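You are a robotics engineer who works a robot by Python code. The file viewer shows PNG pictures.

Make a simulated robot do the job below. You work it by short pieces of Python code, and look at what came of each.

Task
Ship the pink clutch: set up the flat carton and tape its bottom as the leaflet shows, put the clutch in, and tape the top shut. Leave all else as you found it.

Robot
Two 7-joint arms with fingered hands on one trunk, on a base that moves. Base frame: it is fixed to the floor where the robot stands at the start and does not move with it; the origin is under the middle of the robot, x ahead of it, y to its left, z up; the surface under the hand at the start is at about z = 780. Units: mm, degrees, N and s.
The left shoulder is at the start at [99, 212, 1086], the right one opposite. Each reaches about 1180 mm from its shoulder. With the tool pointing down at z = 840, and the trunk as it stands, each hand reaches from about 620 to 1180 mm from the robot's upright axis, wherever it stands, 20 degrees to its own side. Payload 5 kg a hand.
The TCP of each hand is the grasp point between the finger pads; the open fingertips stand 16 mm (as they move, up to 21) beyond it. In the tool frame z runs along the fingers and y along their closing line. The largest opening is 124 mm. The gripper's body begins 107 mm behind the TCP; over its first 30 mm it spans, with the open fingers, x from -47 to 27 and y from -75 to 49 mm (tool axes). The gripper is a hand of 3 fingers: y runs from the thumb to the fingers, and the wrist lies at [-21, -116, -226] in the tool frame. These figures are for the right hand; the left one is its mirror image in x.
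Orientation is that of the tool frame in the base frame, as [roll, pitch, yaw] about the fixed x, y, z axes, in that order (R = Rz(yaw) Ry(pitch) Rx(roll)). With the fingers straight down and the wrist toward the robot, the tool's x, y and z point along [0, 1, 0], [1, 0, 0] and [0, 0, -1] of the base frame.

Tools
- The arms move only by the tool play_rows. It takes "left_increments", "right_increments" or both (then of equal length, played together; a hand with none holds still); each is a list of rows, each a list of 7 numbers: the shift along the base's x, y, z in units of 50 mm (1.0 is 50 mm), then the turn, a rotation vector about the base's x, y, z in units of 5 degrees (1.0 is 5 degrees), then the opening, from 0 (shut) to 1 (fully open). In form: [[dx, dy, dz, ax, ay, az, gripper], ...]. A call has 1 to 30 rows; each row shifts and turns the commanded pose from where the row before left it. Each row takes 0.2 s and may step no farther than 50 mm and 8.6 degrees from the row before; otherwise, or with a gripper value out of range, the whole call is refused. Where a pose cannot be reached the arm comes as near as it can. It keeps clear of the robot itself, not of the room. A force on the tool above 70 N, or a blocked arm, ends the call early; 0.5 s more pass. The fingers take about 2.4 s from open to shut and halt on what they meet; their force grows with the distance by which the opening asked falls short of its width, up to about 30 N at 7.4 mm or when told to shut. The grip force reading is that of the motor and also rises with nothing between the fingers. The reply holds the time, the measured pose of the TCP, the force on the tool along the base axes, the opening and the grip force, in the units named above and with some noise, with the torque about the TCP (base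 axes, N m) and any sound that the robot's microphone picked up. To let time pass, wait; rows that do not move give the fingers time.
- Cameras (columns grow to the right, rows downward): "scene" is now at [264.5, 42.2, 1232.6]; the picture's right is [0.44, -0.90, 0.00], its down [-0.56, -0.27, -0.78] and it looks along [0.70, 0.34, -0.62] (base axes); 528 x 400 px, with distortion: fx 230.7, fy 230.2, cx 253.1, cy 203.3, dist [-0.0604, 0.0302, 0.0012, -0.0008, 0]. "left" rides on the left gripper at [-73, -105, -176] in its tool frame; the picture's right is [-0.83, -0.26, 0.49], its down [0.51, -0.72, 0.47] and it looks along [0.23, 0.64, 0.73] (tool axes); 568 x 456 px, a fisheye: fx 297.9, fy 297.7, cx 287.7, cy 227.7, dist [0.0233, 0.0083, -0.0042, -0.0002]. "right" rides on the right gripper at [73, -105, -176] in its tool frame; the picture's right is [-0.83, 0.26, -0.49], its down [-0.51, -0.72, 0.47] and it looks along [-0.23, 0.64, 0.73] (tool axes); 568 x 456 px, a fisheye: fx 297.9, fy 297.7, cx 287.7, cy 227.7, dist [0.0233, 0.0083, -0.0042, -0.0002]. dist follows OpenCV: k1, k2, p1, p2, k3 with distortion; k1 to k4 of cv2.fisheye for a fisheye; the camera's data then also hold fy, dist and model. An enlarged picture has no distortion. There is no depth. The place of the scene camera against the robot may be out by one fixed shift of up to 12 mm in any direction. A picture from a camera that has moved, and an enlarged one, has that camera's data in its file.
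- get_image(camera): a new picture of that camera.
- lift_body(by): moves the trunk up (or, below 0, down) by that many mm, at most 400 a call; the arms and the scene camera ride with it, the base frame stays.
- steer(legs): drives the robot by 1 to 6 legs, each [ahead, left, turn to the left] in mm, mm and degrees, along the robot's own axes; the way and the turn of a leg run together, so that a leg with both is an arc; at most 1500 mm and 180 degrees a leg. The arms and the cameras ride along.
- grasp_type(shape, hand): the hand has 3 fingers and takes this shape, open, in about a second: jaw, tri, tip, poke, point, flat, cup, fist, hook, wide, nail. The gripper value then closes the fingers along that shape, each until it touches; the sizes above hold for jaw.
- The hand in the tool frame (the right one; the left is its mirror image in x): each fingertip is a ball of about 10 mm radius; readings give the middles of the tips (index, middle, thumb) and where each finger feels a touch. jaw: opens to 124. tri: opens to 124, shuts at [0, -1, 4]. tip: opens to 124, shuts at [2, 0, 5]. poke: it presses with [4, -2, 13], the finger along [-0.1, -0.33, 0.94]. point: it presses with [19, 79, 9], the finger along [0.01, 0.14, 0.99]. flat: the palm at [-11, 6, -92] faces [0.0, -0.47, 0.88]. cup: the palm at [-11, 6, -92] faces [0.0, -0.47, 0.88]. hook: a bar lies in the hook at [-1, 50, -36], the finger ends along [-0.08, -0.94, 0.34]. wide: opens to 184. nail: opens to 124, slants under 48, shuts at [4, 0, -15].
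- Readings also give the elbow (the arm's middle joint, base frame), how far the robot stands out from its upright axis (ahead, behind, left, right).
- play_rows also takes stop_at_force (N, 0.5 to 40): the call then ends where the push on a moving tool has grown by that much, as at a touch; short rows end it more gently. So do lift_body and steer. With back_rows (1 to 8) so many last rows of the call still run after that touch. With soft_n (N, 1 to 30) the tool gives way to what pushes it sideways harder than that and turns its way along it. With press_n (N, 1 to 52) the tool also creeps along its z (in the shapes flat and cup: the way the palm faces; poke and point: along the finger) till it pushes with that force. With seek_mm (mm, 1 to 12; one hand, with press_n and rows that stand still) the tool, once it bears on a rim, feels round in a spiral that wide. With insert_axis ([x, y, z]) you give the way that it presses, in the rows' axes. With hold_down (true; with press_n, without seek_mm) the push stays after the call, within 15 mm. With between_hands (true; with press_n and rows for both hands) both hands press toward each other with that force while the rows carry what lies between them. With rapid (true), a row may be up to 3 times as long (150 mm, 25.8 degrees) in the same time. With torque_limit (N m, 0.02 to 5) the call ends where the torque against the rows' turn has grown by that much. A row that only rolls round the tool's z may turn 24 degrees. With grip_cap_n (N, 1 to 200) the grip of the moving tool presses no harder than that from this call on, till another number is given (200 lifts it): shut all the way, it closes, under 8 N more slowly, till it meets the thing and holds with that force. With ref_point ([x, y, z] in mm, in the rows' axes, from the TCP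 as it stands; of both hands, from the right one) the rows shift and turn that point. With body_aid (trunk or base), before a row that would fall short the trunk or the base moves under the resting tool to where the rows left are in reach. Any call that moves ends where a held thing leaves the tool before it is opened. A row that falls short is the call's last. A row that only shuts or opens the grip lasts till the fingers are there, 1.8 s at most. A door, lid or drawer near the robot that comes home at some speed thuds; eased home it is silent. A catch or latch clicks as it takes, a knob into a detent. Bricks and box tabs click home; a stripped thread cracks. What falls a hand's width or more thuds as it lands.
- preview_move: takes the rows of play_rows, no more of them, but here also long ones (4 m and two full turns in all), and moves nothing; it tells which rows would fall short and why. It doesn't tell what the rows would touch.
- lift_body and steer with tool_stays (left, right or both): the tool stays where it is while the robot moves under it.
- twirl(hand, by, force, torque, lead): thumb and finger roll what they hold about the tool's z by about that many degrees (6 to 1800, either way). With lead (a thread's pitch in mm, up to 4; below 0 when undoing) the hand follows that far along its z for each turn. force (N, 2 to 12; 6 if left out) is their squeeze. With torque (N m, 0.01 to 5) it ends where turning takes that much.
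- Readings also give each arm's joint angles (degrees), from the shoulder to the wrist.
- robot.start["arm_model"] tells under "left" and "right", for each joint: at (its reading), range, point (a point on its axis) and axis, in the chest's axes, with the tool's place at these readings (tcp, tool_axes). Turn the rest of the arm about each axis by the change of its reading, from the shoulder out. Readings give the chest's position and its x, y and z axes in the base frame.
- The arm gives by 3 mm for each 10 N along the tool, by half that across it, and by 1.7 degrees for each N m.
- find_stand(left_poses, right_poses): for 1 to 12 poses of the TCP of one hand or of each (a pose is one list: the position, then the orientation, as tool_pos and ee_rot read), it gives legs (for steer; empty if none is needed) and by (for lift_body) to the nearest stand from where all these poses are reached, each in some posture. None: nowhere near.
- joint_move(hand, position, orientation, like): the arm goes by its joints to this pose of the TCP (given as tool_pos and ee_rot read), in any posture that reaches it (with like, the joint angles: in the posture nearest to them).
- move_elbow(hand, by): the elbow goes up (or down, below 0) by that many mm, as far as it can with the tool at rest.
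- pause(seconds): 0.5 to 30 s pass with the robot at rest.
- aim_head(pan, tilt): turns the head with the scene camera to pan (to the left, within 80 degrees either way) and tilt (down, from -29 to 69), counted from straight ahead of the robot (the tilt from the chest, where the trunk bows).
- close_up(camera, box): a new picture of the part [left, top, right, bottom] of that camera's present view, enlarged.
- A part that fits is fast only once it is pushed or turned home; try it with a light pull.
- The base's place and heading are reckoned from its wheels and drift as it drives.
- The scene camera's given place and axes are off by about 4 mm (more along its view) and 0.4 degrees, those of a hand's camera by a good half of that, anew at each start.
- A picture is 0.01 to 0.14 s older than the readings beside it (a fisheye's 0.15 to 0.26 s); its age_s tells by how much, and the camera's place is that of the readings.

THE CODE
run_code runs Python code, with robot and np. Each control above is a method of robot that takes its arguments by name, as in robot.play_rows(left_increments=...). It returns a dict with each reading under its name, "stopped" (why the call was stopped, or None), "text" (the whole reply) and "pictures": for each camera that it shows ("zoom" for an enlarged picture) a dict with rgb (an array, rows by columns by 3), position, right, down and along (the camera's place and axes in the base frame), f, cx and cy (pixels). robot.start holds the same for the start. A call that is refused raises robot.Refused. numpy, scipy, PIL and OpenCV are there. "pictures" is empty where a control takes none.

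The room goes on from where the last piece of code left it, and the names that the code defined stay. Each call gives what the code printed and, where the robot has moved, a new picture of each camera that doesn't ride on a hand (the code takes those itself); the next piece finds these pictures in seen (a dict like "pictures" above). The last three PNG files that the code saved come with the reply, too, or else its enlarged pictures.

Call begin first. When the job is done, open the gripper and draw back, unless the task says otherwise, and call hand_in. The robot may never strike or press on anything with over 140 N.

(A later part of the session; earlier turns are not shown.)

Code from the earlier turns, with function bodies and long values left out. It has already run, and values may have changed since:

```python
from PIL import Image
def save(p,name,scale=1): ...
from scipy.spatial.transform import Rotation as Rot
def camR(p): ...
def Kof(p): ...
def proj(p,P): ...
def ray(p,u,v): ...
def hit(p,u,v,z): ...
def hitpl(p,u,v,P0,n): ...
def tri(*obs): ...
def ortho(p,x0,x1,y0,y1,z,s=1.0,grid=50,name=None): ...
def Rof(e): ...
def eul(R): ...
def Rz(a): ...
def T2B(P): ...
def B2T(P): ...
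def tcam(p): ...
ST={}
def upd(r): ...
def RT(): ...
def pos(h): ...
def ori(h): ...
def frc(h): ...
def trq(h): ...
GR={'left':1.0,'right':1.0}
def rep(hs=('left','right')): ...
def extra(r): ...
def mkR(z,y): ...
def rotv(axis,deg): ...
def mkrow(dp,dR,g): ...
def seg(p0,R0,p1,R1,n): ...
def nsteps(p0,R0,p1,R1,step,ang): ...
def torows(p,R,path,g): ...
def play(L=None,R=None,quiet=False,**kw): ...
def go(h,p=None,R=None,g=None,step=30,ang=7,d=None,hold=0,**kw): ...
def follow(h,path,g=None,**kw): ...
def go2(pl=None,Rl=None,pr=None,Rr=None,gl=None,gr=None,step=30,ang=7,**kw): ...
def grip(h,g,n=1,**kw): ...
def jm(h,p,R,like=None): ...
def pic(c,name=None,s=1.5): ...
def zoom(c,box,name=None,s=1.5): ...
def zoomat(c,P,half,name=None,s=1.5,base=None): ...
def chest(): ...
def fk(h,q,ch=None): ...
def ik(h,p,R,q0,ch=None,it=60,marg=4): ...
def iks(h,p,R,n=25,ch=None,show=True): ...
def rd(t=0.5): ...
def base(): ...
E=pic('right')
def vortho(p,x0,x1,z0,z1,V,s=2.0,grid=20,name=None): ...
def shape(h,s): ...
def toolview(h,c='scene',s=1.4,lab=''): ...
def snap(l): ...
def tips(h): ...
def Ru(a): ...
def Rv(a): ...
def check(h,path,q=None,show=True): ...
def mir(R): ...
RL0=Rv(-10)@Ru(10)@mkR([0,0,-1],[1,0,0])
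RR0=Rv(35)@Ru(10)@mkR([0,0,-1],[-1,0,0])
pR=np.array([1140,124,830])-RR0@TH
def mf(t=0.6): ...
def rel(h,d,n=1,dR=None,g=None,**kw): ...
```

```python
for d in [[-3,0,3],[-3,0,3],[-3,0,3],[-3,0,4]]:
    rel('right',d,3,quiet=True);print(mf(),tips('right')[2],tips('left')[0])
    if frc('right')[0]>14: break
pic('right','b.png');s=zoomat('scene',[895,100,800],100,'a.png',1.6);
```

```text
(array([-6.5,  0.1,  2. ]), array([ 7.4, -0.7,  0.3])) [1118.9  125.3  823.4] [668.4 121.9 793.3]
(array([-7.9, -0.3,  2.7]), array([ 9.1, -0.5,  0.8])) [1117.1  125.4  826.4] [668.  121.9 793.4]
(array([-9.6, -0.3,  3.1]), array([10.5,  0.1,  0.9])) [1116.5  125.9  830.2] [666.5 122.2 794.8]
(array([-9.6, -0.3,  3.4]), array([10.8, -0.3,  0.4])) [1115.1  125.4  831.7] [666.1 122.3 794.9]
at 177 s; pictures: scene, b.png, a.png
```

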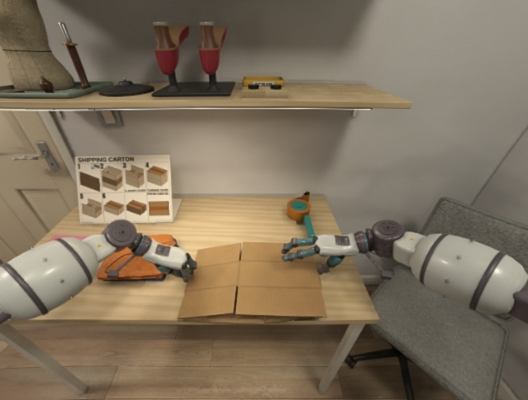

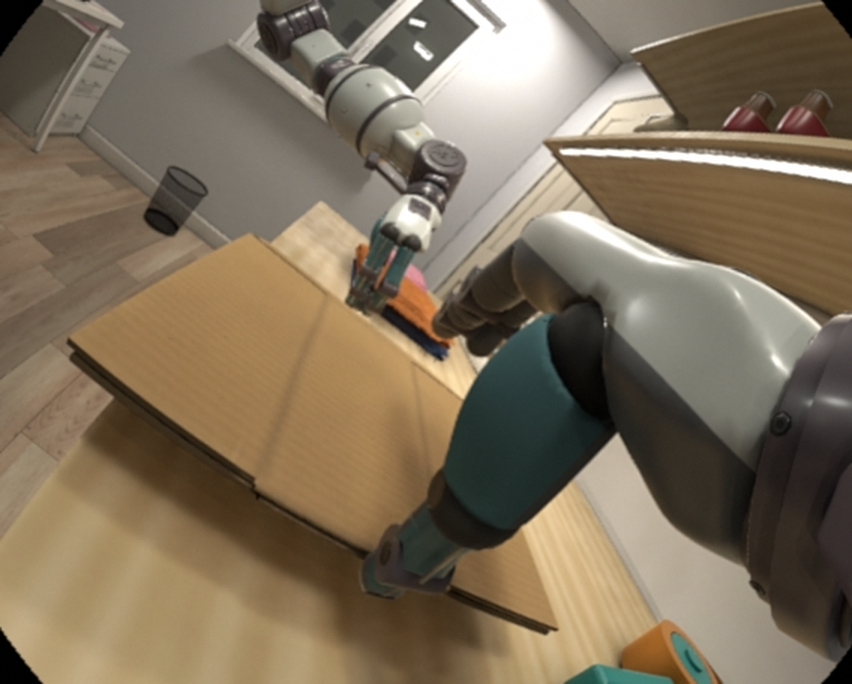

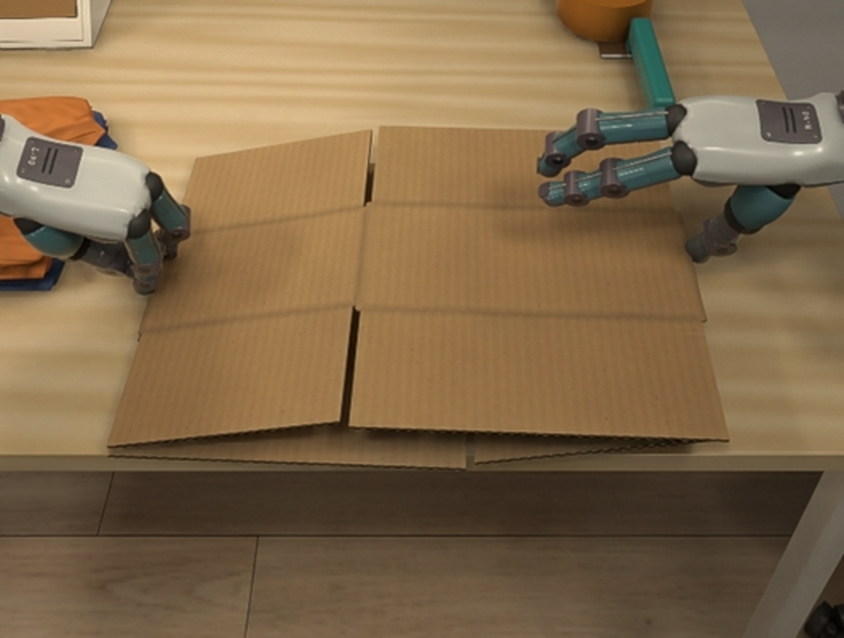

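```python
Bc=np.array([931.,125,781.5])
def arcd(t0,t1): 
    f=lambda t:180*np.array([np.cos(np.radians(t)),0,np.sin(np.radians(t))]);return f(t1)-f(t0)
def relp(h,d,n,dR,ref,**kw):
    # move the point ref (desk frame) by d while turning by dR
    p,R=pos(h),ori(h);off=R.T@(ref-p)
    path=[(q-Q@off,Q) for q,Q in seg(ref,R,ref+np.array(d,float),dR@R,n)]
    return follow(h,path,**kw)
th=16
for t in [24,32,40,48]:
    rel('right',arcd(th,t),5,dR=Rv(2.5),quiet=True,ref_point=(RT()@(tips('right')[2]-pos('right'))).tolist());th=t
    print(t,mf(),tips('right')[2],tips('left')[0])
    if frc('right')[0]>16 or frc('right')[0]<1: break
pic('left','b.png');s=zoomat('scene',[895,100,830],110,'a.png',1.6);
```

```text
24 (array([-10.9,  -0.3,   2.5]), array([11.7,  2.5,  3.8])) [1103.6  125.1  859.2] [666.  122.3 793. ]
32 (array([-10.3,  -0.1,   3.2]), array([8.9, 0.7, 3.4])) [1092.   125.1  882.5] [666.1 122.4 793.4]
40 (array([-11.1,   0.7,   2.5]), array([9.1, 0.4, 5.2])) [1075.6  125.6  902.6] [665.7 122.4 793.3]
48 (array([-12.3,   0. ,   3.5]), array([ 9. , -0. ,  6.6])) [1057.7  125.   920.8] [664.2 122.7 794.7]
at 191 s; pictures: scene, b.png, a.png
```

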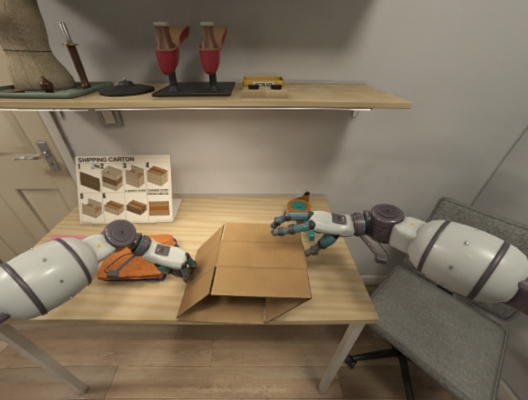

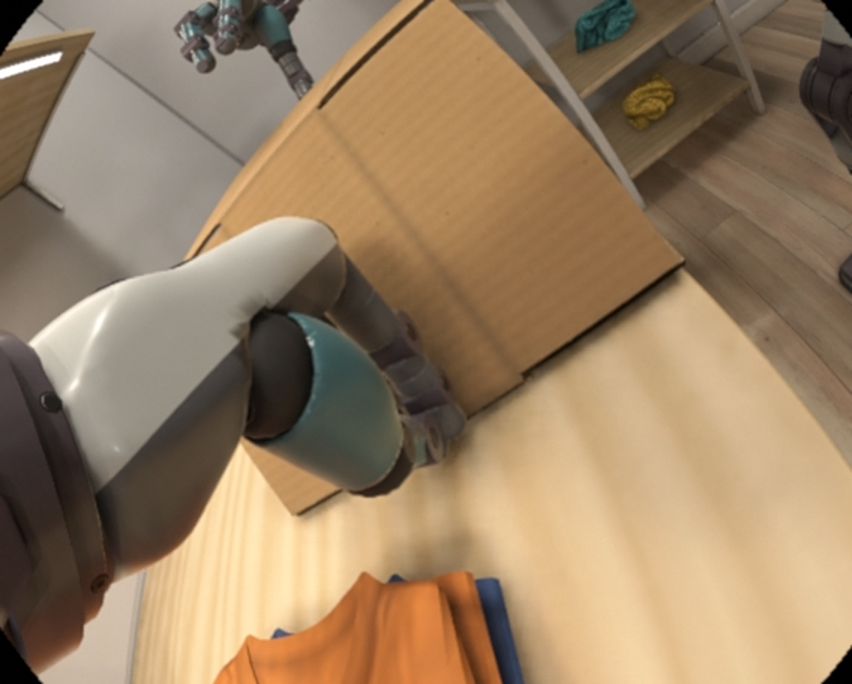

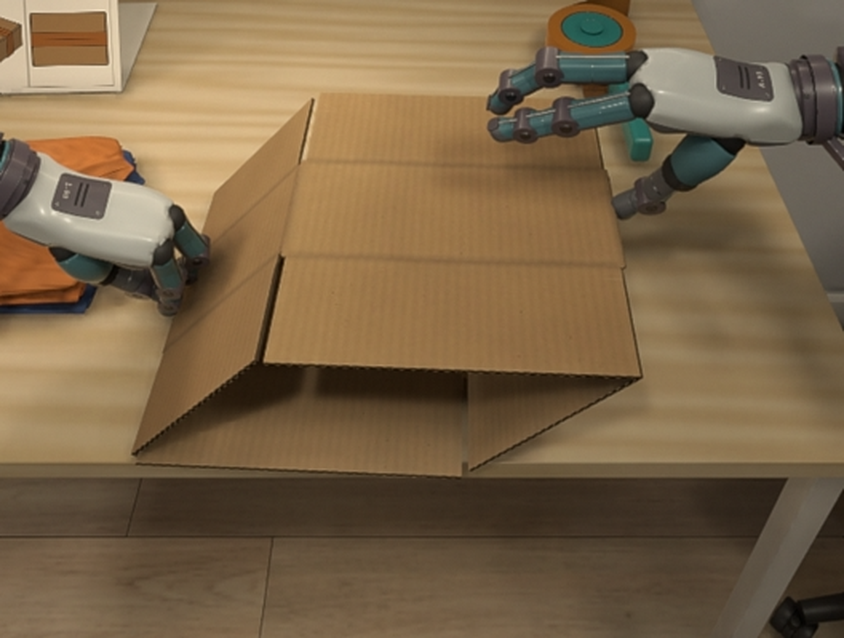

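```python
rel('right',[3,0,3],2,quiet=True);print(mf())
for t in [42,36,30,24,18]:
    rel('right',arcd(th,t)+[1,0,0],4,quiet=True);th=t
    print(t,mf(),tips('right')[2],tips('left')[0])
    if frc('right')[0]<0.8: break
s=zoomat('scene',[895,100,830],110,'a.png',1.6);
```

```text
(array([-8.8, -0.2,  3.9]), array([5.6, 0. , 4.2]))
42 (array([-6.9,  0.3,  4.3]), array([ 4.7, -0.4,  3.9])) [1071.3  122.4  909. ] [666.7 123.1 794.6]
36 (array([-6.2, -0.8,  4.5]), array([ 4.6, -1. ,  3.3])) [1085.5  123.2  893.8] [667.2 123.  794.7]
30 (array([-4.9, -0.6,  4.5]), array([ 5.6, -0.2,  2.9])) [1096.5  122.5  878.9] [668.6 123.7 795.2]
24 (array([-5. ,  0.4,  4.9]), array([ 3.4, -0.1,  1.4])) [1104.1  122.5  861.1] [668.8 123.7 795.3]
18 (array([-3.5, -0.4,  5.5]), array([2.9, 0.8, 0.9])) [1113.2  123.6  844.6] [669.  123.7 795.3]
at 207 s; pictures: scene, a.png
```

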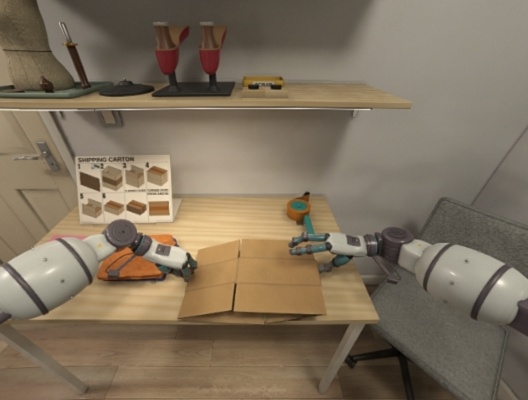

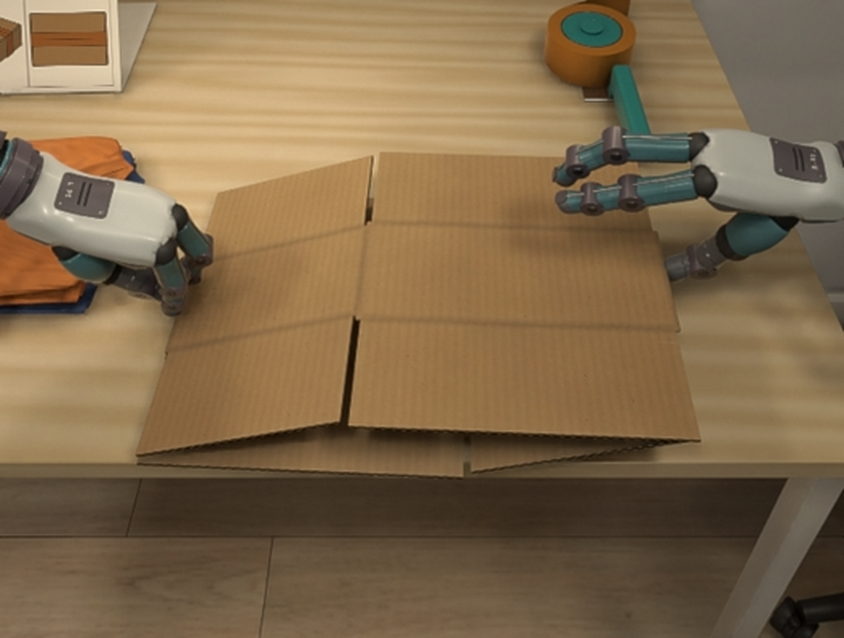

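```python
rel('left',[0,0,1],1,quiet=True)
rel('right',[-5,0,-1],2,quiet=True);print(mf())
for t in [26,34,42,50,56,62]:
    rel('right',arcd(th,t),4,quiet=True);th=t
    print(t,mf(),tips('right')[2],tips('left')[0])
    if frc('right')[0]>16: break
s=zoomat('scene',[895,100,830],110,'a.png',1.6);pic('left','b.png');
```

```text
(array([-5. , -0.7,  3.4]), array([ 7.4, -0.9,  2.8]))
26 (array([-5.7, -0.7,  3.9]), array([7.8, 0.6, 3.1])) [1100.9  124.5  866.6] [668.3 123.7 795.3]
34 (array([-2.8, -0.5,  2. ]), array([-0.4,  0.4, -0.8])) [1082.6  122.3  887.5] [669.8 121.5 795.4]
42 (array([-2.2,  0.2,  2.7]), array([ 1.4, -0.7,  0.5])) [1067.5  123.   906.8] [669.7 121.6 795.2]
50 (array([-2.3, -0.4,  3. ]), array([ 1.2, -0.4, -1. ])) [1049.5  124.2  925.8] [669.7 121.5 795. ]
56 (array([-3. , -0.7,  3. ]), array([0.9, 0.9, 0.5])) [1034.9  124.5  935.4] [669.7 121.5 795. ]
62 (array([-4.3, -0.5,  2.5]), array([2.4, 0.4, 0.2])) [1017.6  125.2  946.4] [669.6 121.7 795.5]
at 227 s; pictures: scene, a.png, b.png
```

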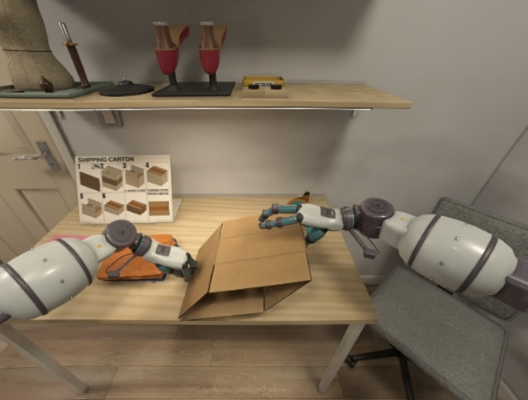

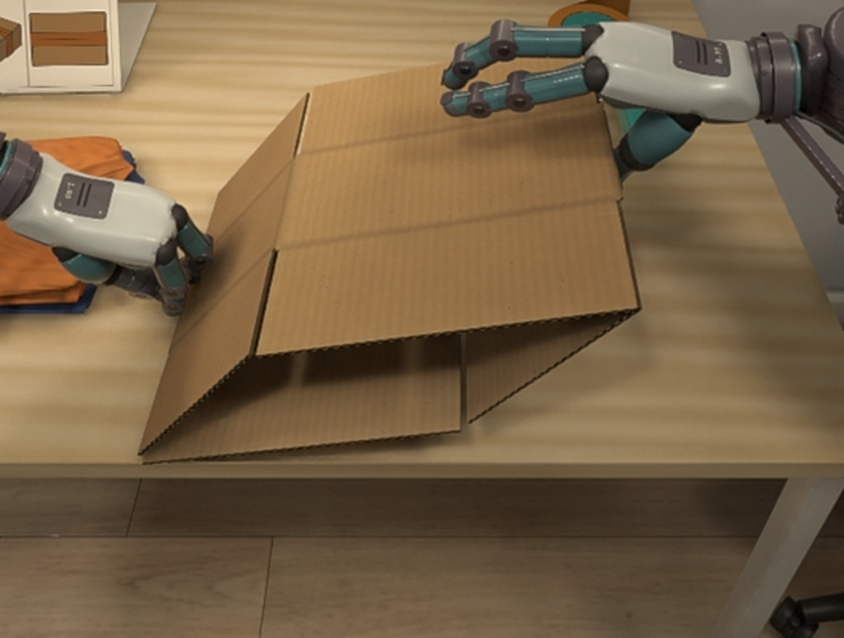

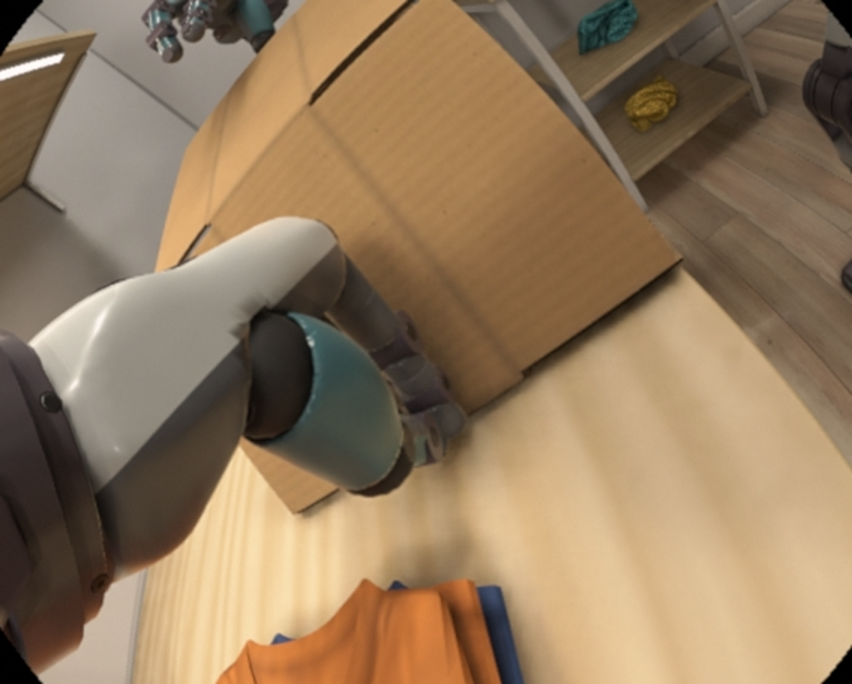

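```python
tp=tips('right')[2]
relp('right',np.array([1076,124,846])-tp,25,Rv(20),tp,quiet=True);print(mf(),tips('right'),tips('left')[0]);rep()
s=zoomat('scene',[895,100,830],110,'a.png',1.6);pic('right','b.png');
```

```text
(array([ 0.2, -0.3,  1.2]), array([ 0.1, -0.3, -0.6])) [[1013.6  114.3  966.3]
 [1016.8  139.3  972.2]
 [1077.3  123.7  844.2]] [669.9 122.  794.3]
t 235.6 stopped: None
  left p [665.6 129.8 799.3] z [0.17, 0.17, -0.97] y [0.98, -0.0, 0.17] F [ 0.2 -0.3  1.2] T [0.03, -0.02, 0.02] gap 0.0 gf 29.7 q [64, 53, -53, 92, -76, 57, 104]
  right p [1049.5  123.4  907.3] z [-0.89, 0.17, -0.42] y [-0.43, -0.01, 0.9] F [ 0.1 -0.3 -0.6] T [0.03, 0.01, 0.03] gap 112.3 gf 0.0 q [59, 49, -53, 81, -10, 63, 64]
at 238 s; pictures: scene, a.png, b.png
```

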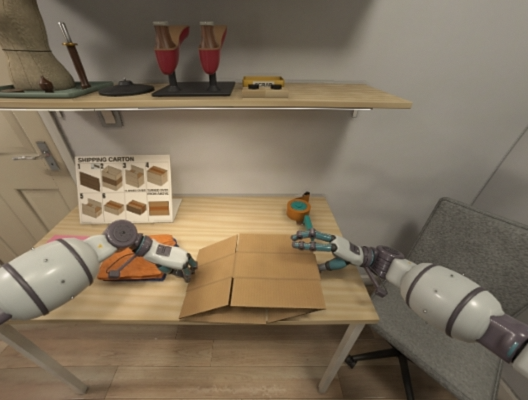

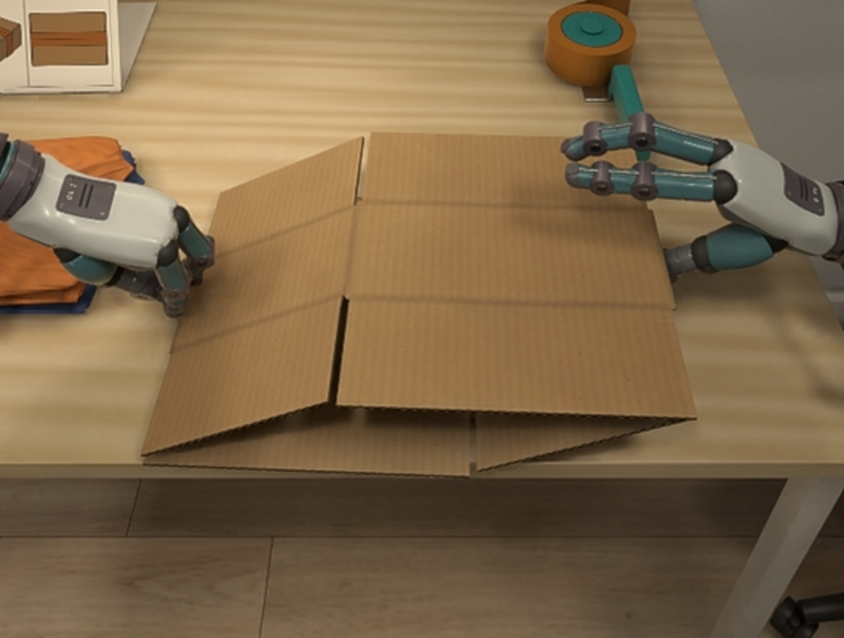

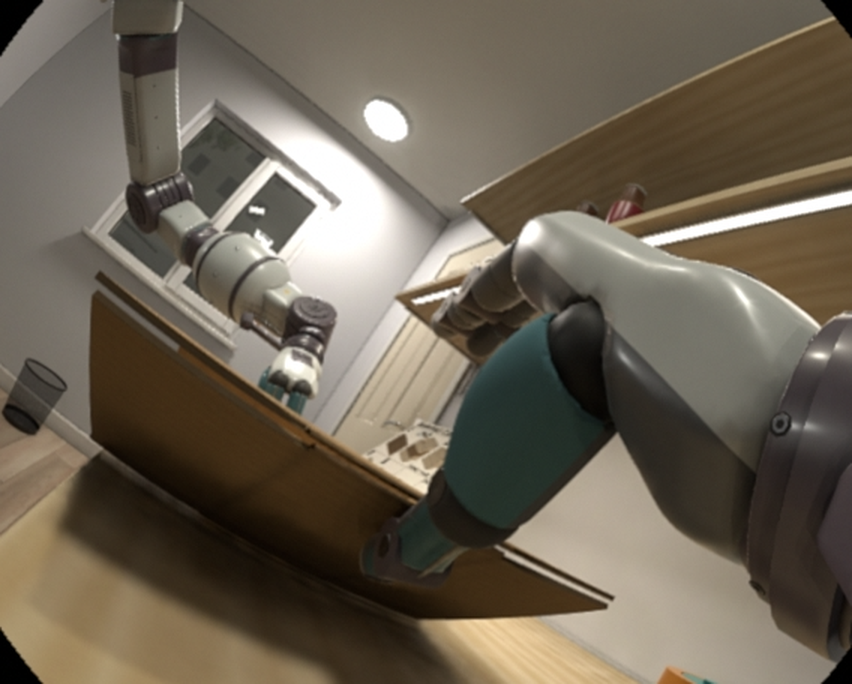

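```python
FT=np.array([0,0.766,0.643]);NT=np.array([0,-0.643,0.766])
def Rflat(f,n): return mkR(n,f)@mkR(NT,FT).T
def mx(h,v): v=np.array(v,float);return v*np.array([-1,1,1]) if h=='left' else v
def body(h,p,R):
    return {k:(p+R@mx(h,v)).round() for k,v in dict(cam=[73,-105,-176],wrist=[-21,-116,-226],heel=[0,-95,-155],thumbbase=[5,-50,-65],knuckle=[0,35,-95]).items()}
MIDF=np.array([-15.8,126.3,-18.9])
RLf=Rflat([0.1,0.97,-0.22],[0,0,-1])
pL=np.array([860,-40,800])-RLf@mx('left',MIDF)
print(pL,body('left',pL,RLf));o=iks('left',pL,RLf,30)
pL2=np.array([870,130,793])-RLf@mx('left',MIDF);print(body('left',pL2,RLf));o=iks('left',pL2,RLf,30)
go('left',d=[-15,0,10],step=8,quiet=True);go('left',d=[-10,-20,100],quiet=True);rep()
s=zoomat('scene',[895,100,830],110,'a.png',1.6)
```

```text
[ 867.  -125.8  704.3] {'cam': array([ 920., -326.,  772.]), 'wrist': array([ 822., -357.,  803.]), 'heel': array([ 849., -297.,  762.]), 'thumbbase': array([ 864., -206.,  722.]), 'knuckle': array([ 864., -160.,  800.])}
   m 23 [21, 38, -67, 121, -67, -64, 90] elbow [ 412. -507.  880.] wrist [ 822. -356.  803.]
   m 23 [3, 28, -46, 121, -72, -46, 82] elbow [ 478. -629.  862.] wrist [ 822. -356.  803.]
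   m 23 [38, 41, -86, 121, -62, -77, 96] elbow [ 394. -406.  906.] wrist [ 822. -356.  803.]
   m 23 [-14, 2, -20, 121, 112, 15, -121] elbow [ 677. -768.  879.] wrist [ 822. -356.  803.]
{'cam': array([ 930., -156.,  765.]), 'wrist': array([ 832., -187.,  796.]), 'heel': array([ 859., -127.,  755.]), 'thumbbase': array([874., -36., 715.]), 'knuckle': array([874.,  10., 793.])}
   m 36 [31, 30, -57, 108, -54, -53, 85] elbow [ 465. -426.  857.] wrist [ 832. -186.  796.]
   m 36 [50, 36, -82, 108, -49, -67, 98] elbow [ 426. -314.  918.] wrist [ 832. -186.  796.]
   m 36 [28, 28, -53, 108, -55, -50, 82] elbow [ 478. -448.  847.] wrist [ 832. -186.  796.]
   m 36 [53, 37, -86, 108, -48, -69, 100] elbow [ 424. -297.  929.] wrist [ 832. -186.  796.]
t 242.1 stopped: None
  left p [641.4 109.4 907.7] z [0.17, 0.17, -0.97] y [0.98, -0.0, 0.17] F [ 0.1 -0.2  0. ] T [0.03, 0.03, -0.03] gap 0.0 gf 30.2 q [67, 60, -49, 100, -73, 62, 111]
  right p [1049.4  123.1  907.1] z [-0.89, 0.17, -0.42] y [-0.43, -0.01, 0.9] F [ 0.1 -0.2 -0.9] T [0.02, -0.01, -0.01] gap 110.8 gf 0.0 q [59, 49, -53, 81, -10, 63, 64]
at 243 s; pictures: scene, a.png
```

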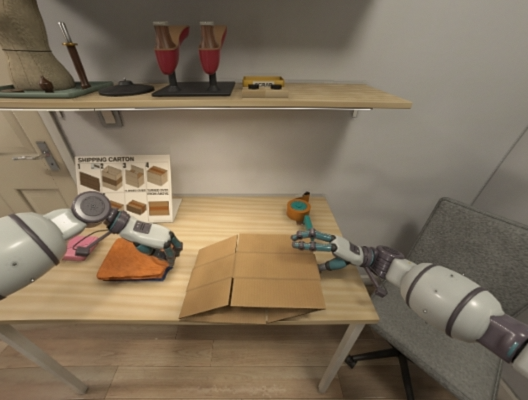

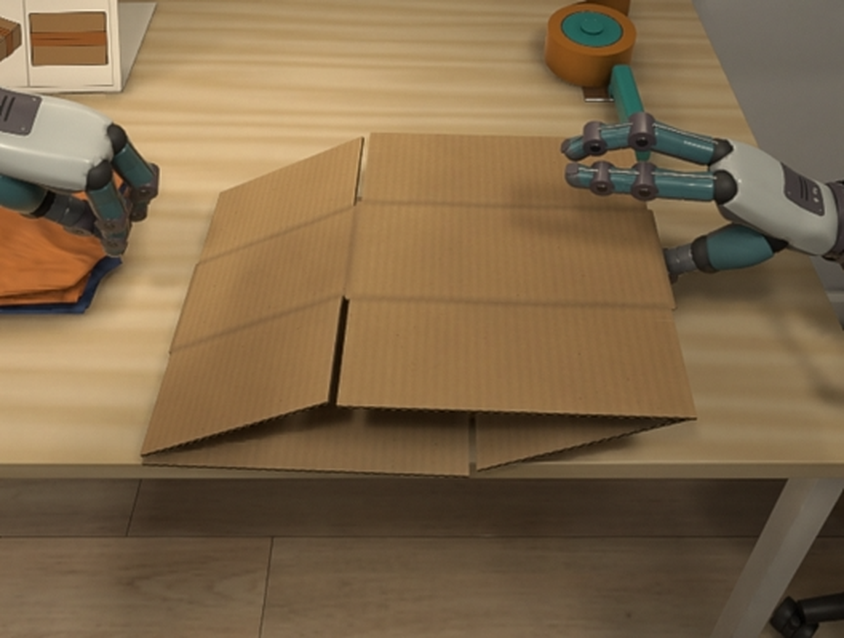

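```python
def Rflat(f,n): return mkR(f,n)@mkR(FT,NT).T
RLf=Rflat([0.15,0.95,-0.31],[0,0,-1])
pL=np.array([835,-50,815])-RLf@mx('left',MIDF)
print(pL,body('left',pL,RLf))
go('left',[660,-60,930],quiet=True)
shape('left','flat')
check('left',seg(pos('left'),ori('left'),pL+[-60,-30,100],RLf,20)+seg(pL+[-60,-30,100],RLf,pL,RLf,5))
```

```text
[ 833.5 -161.   749.9] {'cam': array([ 880., -334.,  873.]), 'wrist': array([ 783., -348.,  915.]), 'heel': array([ 811., -306.,  858.]), 'thumbbase': array([ 827., -232.,  791.]), 'knuckle': array([ 833., -164.,  851.])}
check left err 76.8 margin 4 q [ -21.  -19.   -3.  136. -160.   37.  140.] elbow [ 835. -791.  930.]
at 248 s; pictures: scene
```

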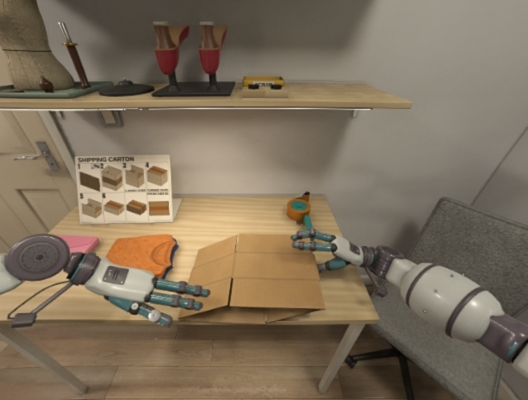

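```python
r=upd(robot.steer(legs=[[-120,0,0]],tool_stays='both'));extra(r);print(base());rep()
o=iks('left',pL,RLf,30)
check('left',seg(pos('left'),ori('left'),pL+[-80,-30,120],RLf,20)+seg(pL+[-80,-30,120],RLf,pL,RLf,5))
```

```text
>> right_touch: [-, -, [1.6, -57.9, 1.4]]
[ 891.7 -679.5   89.7]
t 253.4 stopped: None
  left p [662.  -58.  931.4] z [0.17, 0.17, -0.97] y [0.98, -0.0, 0.17] F [ 0.1 -0.5 -0.1] T [0.0, 0.02, -0.01] gap 0.0 gf 0.1 q [66, 64, -48, 110, -74, 59, 116]
  right p [1050.7  124.3  905.9] z [-0.89, 0.17, -0.42] y [-0.43, -0.01, 0.9] F [ 0.5  0.5 -1. ] T [0.02, 0.03, 0.02] gap 110.9 gf 0.1 q [71, 36, -55, 56, -14, 74, 67]
   m 16 [52, 47, -80, 128, -23, -72, 83] elbow [ 354. -445.  971.] wrist [ 782. -348.  915.]
   m 16 [55, 47, -83, 128, -23, -73, 85] elbow [ 352. -433.  980.] wrist [ 782. -348.  915.]
   m 16 [94, 39, -128, 128, -17, -84, 115] elbow [ 402. -259. 1124.] wrist [ 782. -348.  915.]
   m 16 [18, 32, -41, 128, -23, -59, 51] elbow [ 445. -629.  859.] wrist [ 782. -348.  915.]
check left err 34.8 margin 4 q [  -3.  -19.    2.  127. -160.   44.  143.] elbow [ 832. -790.  857.]
at 254 s; pictures: scene
```

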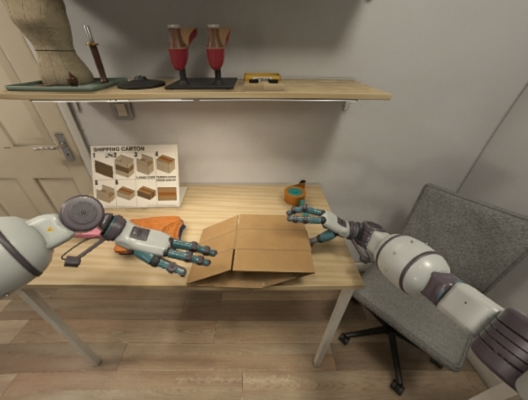

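```python
go('left',[640,-170,930],quiet=True)
jm('left',[720,-220,860],RLf,like=[40,42,-65,128,-23,-67,70])
go('left',pL,RLf,hold=2);rep('left');print(tips('left'))
E=pic('left','b.png');vortho(E,640,1140,760,920,-5,2.2,20,'a.png');
```

```text
Traceback (most recent call last):
  File "code39", line 2, in <module>
    jm('left',[720,-220,860],RLf,like=[40,42,-65,128,-23,-67,70])
    ~~^^^^^^^^^^^^^^^^^^^^^^^^^^^^^^^^^^^^^^^^^^^^^^^^^^^^^^^^^^^
  File "code11", line 74, in jm
    r=upd(robot.joint_move(hand=h,position=T2B(p).tolist(),orientation=eul(RT()@R).tolist(),**k));extra(r);return r
          ~~~~~~~~~~~~~~~~^^^^^^^^^^^^^^^^^^^^^^^^^^^^^^^^^^^^^^^^^^^^^^^^^^^^^^^^^^^^^^^^^^^^^^
Refused: it found no way there; nothing moved
at 258 s; pictures: scene
```

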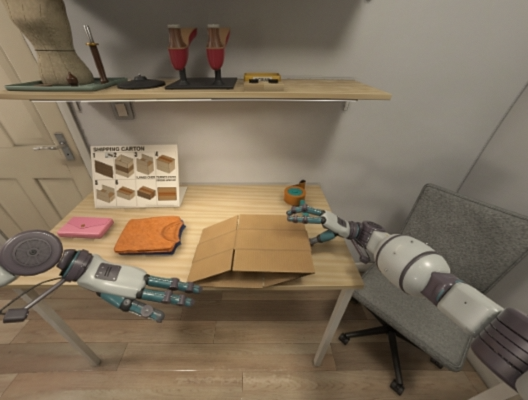

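```python
def prev(h,wps,g=None):
    p,R=pos(h),ori(h);rows=torows(p,R,[(np.array(a,float),b) for a,b in wps],GR[h] if g is None else g)
    r=robot.preview_move(**{h+'_increments':rows});print(r['text'])
rep('left')
prev('left',[(pL+[-100,-10,60],RLf),(pL,RLf)])
iks('left',[720,-220,860],RLf);iks('left',pL+[-100,-10,60],RLf);
```

```text
t 257.0 stopped: None
  left p [ 640.5 -169.2  929.6] z [0.17, 0.17, -0.97] y [0.98, -0.0, 0.17] F [ 0.  -0.1  0. ] T [-0.02, 0.01, -0.03] gap 0.0 gf 0.0 q [56, 79, -47, 124, -70, 48, 114]
left hand would fall short: row 1, 2 (row 1: the arm would meet the robot's body; short by 13.0 mm and 7.0 degrees; another posture of the arm reaches the last pose; with body_aid the robot looks for a place from which the rows are in reach)
left fingertips at the last pose, as now bent (base frame): [[1255.0, -275.0, 824.0], [1233.0, -249.0, 822.0], [1262.0, -341.0, 830.0]]
   none
   m 6 [51, 63, -75, 138, -19, -65, 84] elbow [ 269. -494. 1061.] wrist [ 682. -358.  975.]
   m 6 [59, 63, -84, 138, -19, -67, 88] elbow [ 267. -470. 1081.] wrist [ 682. -358.  975.]
   m 6 [100, 57, -131, 138, -20, -74, 111] elbow [ 295. -345. 1189.] wrist [ 682. -358.  975.]
   m 6 [51, 63, -74, 138, -19, -65, 84] elbow [ 270. -495. 1060.] wrist [ 682. -358.  975.]
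at 260 s; pictures: scene
```

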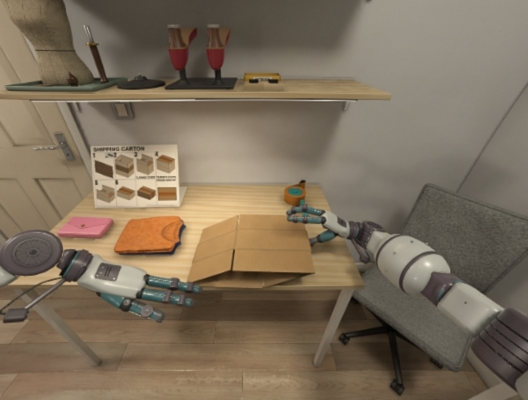

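```python
go('left',[640,-60,960],quiet=True)
jm('left',[760,-50,900],RLf,like=[55,50,-70,120,-20,-68,80]);rep('left')
prev('left',[(pL+[0,0,90],RLf),(pL,RLf)])
```

```text
>> right_touch: [-, -, [1.3, -58.3, 2.2]]
t 267.7 stopped: None
  left p [760.1 -50.  899.3] z [0.06, 0.37, -0.93] y [0.14, 0.91, 0.38] F [-0.2  0.6  0.7] T [0.01, 0.01, 0.01] gap 0.0 gf 0.1 q [59, 54, -61, 132, 3, -68, 68]
every row is in reach
left fingertips at the last pose, as now bent (base frame): [[1256.0, -274.0, 824.0], [1234.0, -248.0, 822.0], [1263.0, -340.0, 830.0]]
at 268 s; pictures: scene
```

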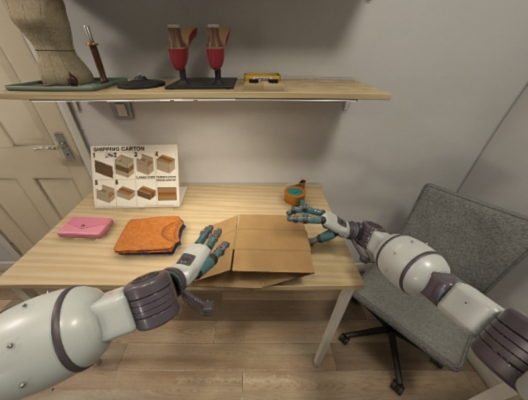

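```python
go('left',pL+[0,0,90],RLf,quiet=True);go('left',pL,RLf,hold=2,quiet=True);rep('left');print(tips('left'))
E=pic('left','b.png');vortho(E,640,1140,760,920,-5,2.2,20,'a.png');
```

```text
t 273.1 stopped: None
  left p [ 834.2 -163.   749.5] z [0.06, 0.37, -0.93] y [0.15, 0.92, 0.37] F [ 0.1  0.4 -0.5] T [-0.03, 0.03, 0.01] gap 0.0 gf 0.0 q [44, 46, -71, 129, -23, -69, 77]
[[ 866.1  -68.1  822.3]
 [ 837.9  -49.6  820.5]
 [ 891.7 -130.   828.9]]
at 274 s; pictures: scene, b.png, a.png
```

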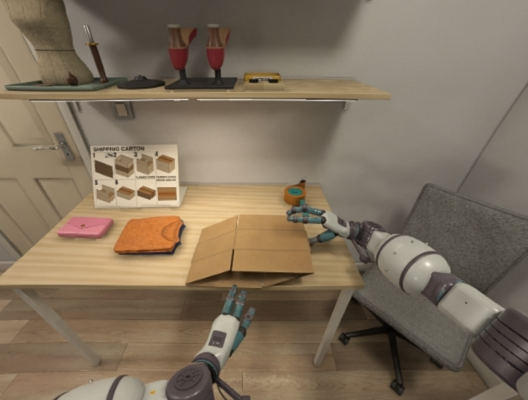

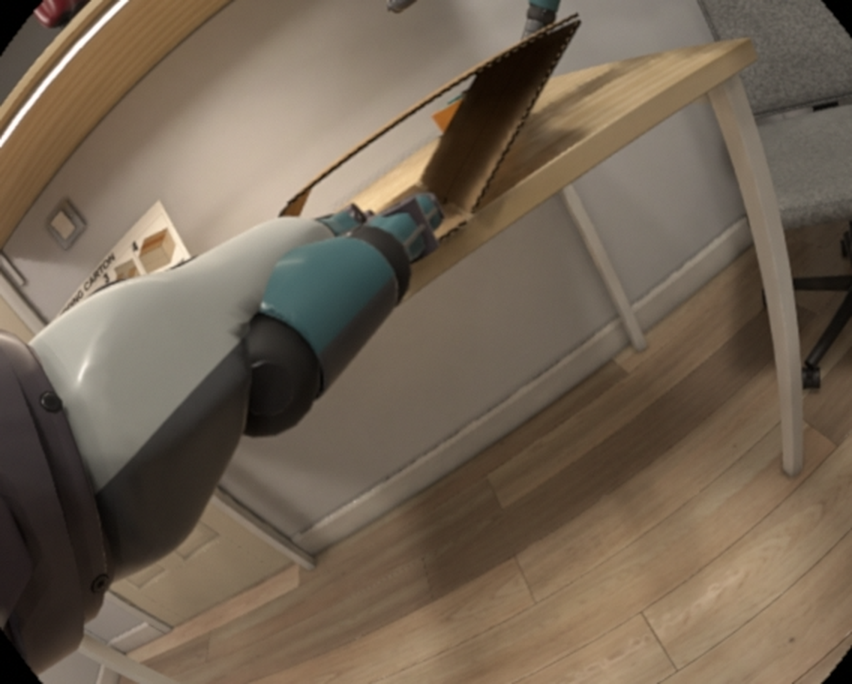

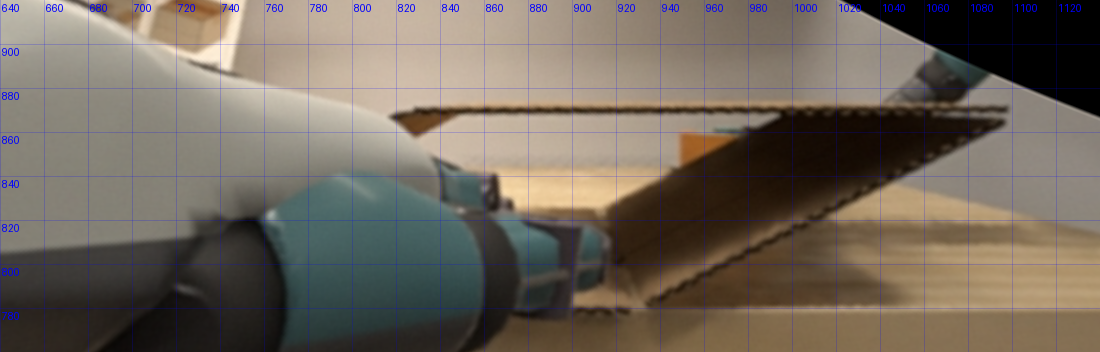

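```python
go('left',d=[-8,70,-14],step=10,stop_at_force=3,quiet=True);print(ST['stopped'],tips('left'))
go('left',d=[0,100,-6],step=10,stop_at_force=3);print(ST['stopped'],tips('left'))
go('left',d=[0,0,-25],step=3,stop_at_force=6);print(mf(),tips('left'),ST['left_fingertips'])
s=zoomat('scene',[895,100,830],100,'a.png',1.6);pic('left','b.png');
```

```text
None [[858.1   3.5 807.7]
 [829.9  22.  805.9]
 [883.7 -58.4 814.3]]
   >> right_touch: [-, -, [1.3, -58.4, 1.1]]
   >> left joints allow a turn about the tool's z of: [90.0, -150.0]
None [[858.5 102.2 802.8]
 [830.3 120.7 801. ]
 [884.   40.2 809.5]]
   >> left_touch: [[-15.7, 114.6, -22.3], [14.5, 127.7, -16.9], -]
   >> right_touch: [-, -, [1.1, -57.9, 0.8]]
   >> left joints allow a turn about the tool's z of: [90.0, -160.0]
   >> stopped in row 9 (left hand): the force on the tool changed by as much as was asked; the commanded pose now lies on the row's line, as far along as the tool got
(array([-0.3, -1.1,  5.1]), array([ 0.1, -0.3, -0.8])) [[857.  102.9 791. ]
 [829.6 121.7 790.9]
 [882.8  42.5 797.5]] [[-15.2, 117.9, -29.8], [14.9, 130.8, -24.1], [-50.3, 69.4, -57.7]]
at 289 s; pictures: scene, a.png, b.png
```

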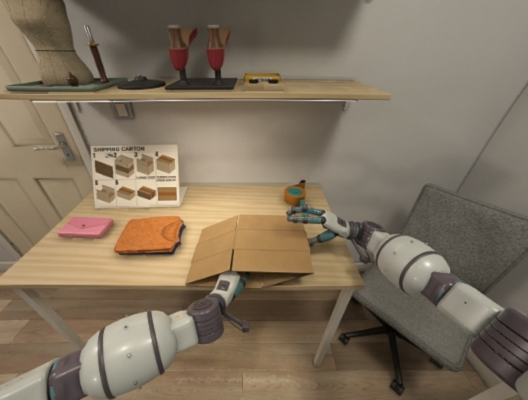

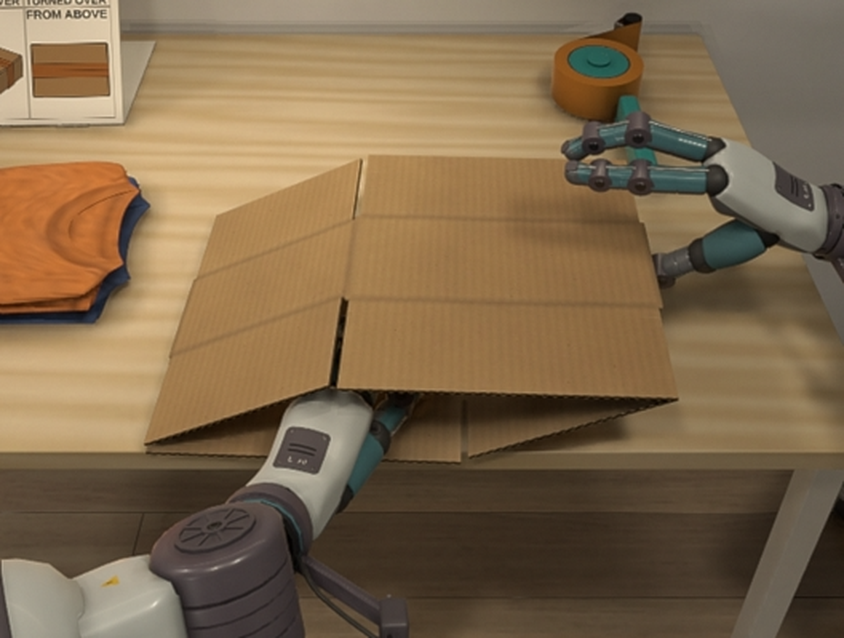

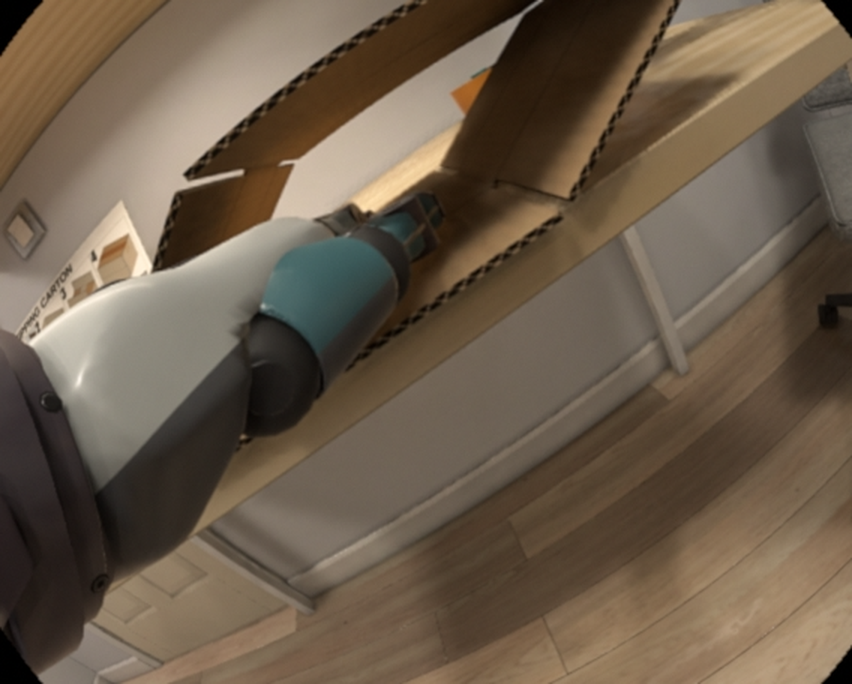

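```python
rel('left',[0,0,-2.5],2,quiet=True);print(mf())
Bc=np.array([930.,124,781]);
def arcto(a1,rad=158,dR=None):
    tp=tips('right')[2];v=tp-Bc;a0=np.degrees(np.arctan2(v[2],v[0]));r0=np.hypot(v[0],v[2])
    p,R=pos('right'),ori('right');off=R.T@(tp-p);n=int(abs(a1-a0)/2.5)+1;path=[]
    for i in range(1,n+1):
        a=np.radians(a0+(a1-a0)*i/n);rr=r0+(rad-r0)*i/n;Q=R if dR is None else Rv(dR*i/n)@R
        path.append((Bc+rr*np.array([np.cos(a),0,np.sin(a)])-Q@off,Q))
    follow('right',path,quiet=True)
    fl,fr=mf();v=tips('right')[2]-Bc
    print(a1,'L',fl,'R',fr,'M',round(v[2]*fr[0]-v[0]*fr[2]),tips('right')[2],tips('left')[1])
for a in [35,47,60,72,85]: arcto(a,dR=-3)
s=zoomat('scene',[850,100,860],110,'a.png',1.6);pic('left','b.png');
```

```text
(array([-1. , -2.4,  8. ]), array([ 0.3, -0.2, -0.2]))
35 L [0.3 1.4 7. ] R [ 1.3 -0.4 -0.6] M 194 [1060.1  124.6  873. ] [829.9 121.1 791.6]
47 L [-0.1 -0.4  7.6] R [ 1.2 -0.3 -1.3] M 279 [1036.4  123.6  895.5] [830.2 120.9 791.6]
60 L [ 0.5 -0.9  6.8] R [ 1.6 -0.1 -1.2] M 319 [1010.9  123.4  918.8] [830.4 120.5 791.8]
72 L [-0.5  0.   7.4] R [ 1.3 -0.6 -0.3] M 216 [978.7 124.8 931.2] [830.1 120.8 791.5]
85 L [-0.2 -0.9  7.7] R [1.4 1.  1.4] M 194 [943.2 122.7 937.3] [830.3 119.4 791.8]
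at 308 s; pictures: scene, a.png, b.png
```

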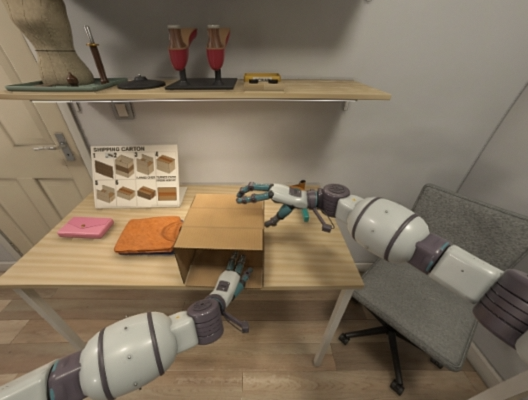

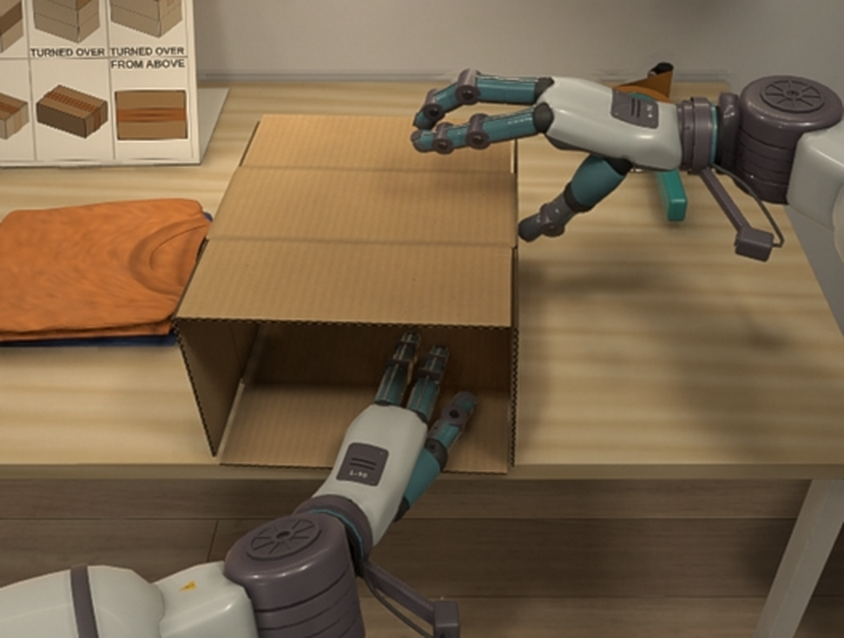

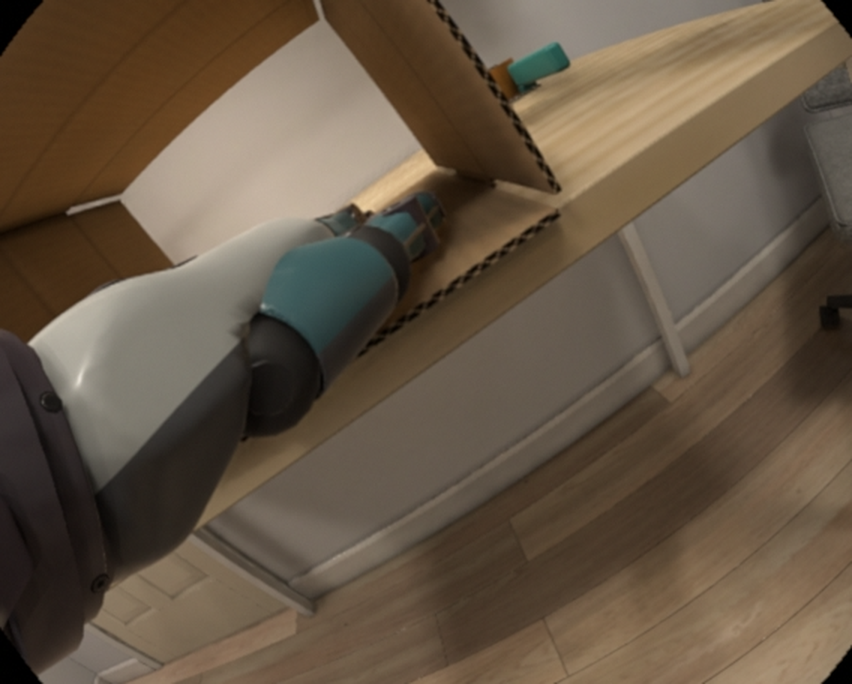

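```python
for a in [96,107]: arcto(a,dR=-3)
e=pic('left');s1=zoomat('scene',[800,0,870],90,None,1.6)
A=vortho(s1,540,1040,760,1000,-5,2,20)
for a in [95,85,72]: arcto(a)
s=zoomat('scene',[800,0,870],90,None,1.6);B=vortho(s,540,1040,760,1000,-5,2,20)
Image.fromarray(np.vstack([A,B])).save('a.png')
```

```text
96 L [-0.4  1.2  8.8] R [0.9 0.8 0.1] M 146 [911.9 124.7 939.3] [830.9 120.2 791.4]
107 L [-0.3 -0.6  6.9] R [ 0.6 -0.1  0.3] M 99 [884.9 126.2 932. ] [830.3 119.9 791.2]
95 L [ 0.6 -0.   9. ] R [ 0.4 -0.7 -0.4] M 61 [918.2 124.3 935.5] [829.3 119.2 790.6]
85 L [ 0.4 -1.2  6.3] R [-0.1 -0.6 -0.6] M -14 [944.3 122.  938. ] [829.5 119.6 791.2]
72 L [-0.4 -1.5  6.8] R [ 0.5  0.4 -0.2] M 87 [979.1 123.8 930.4] [830.  119.7 791. ]
at 326 s; pictures: scene, a.png
```

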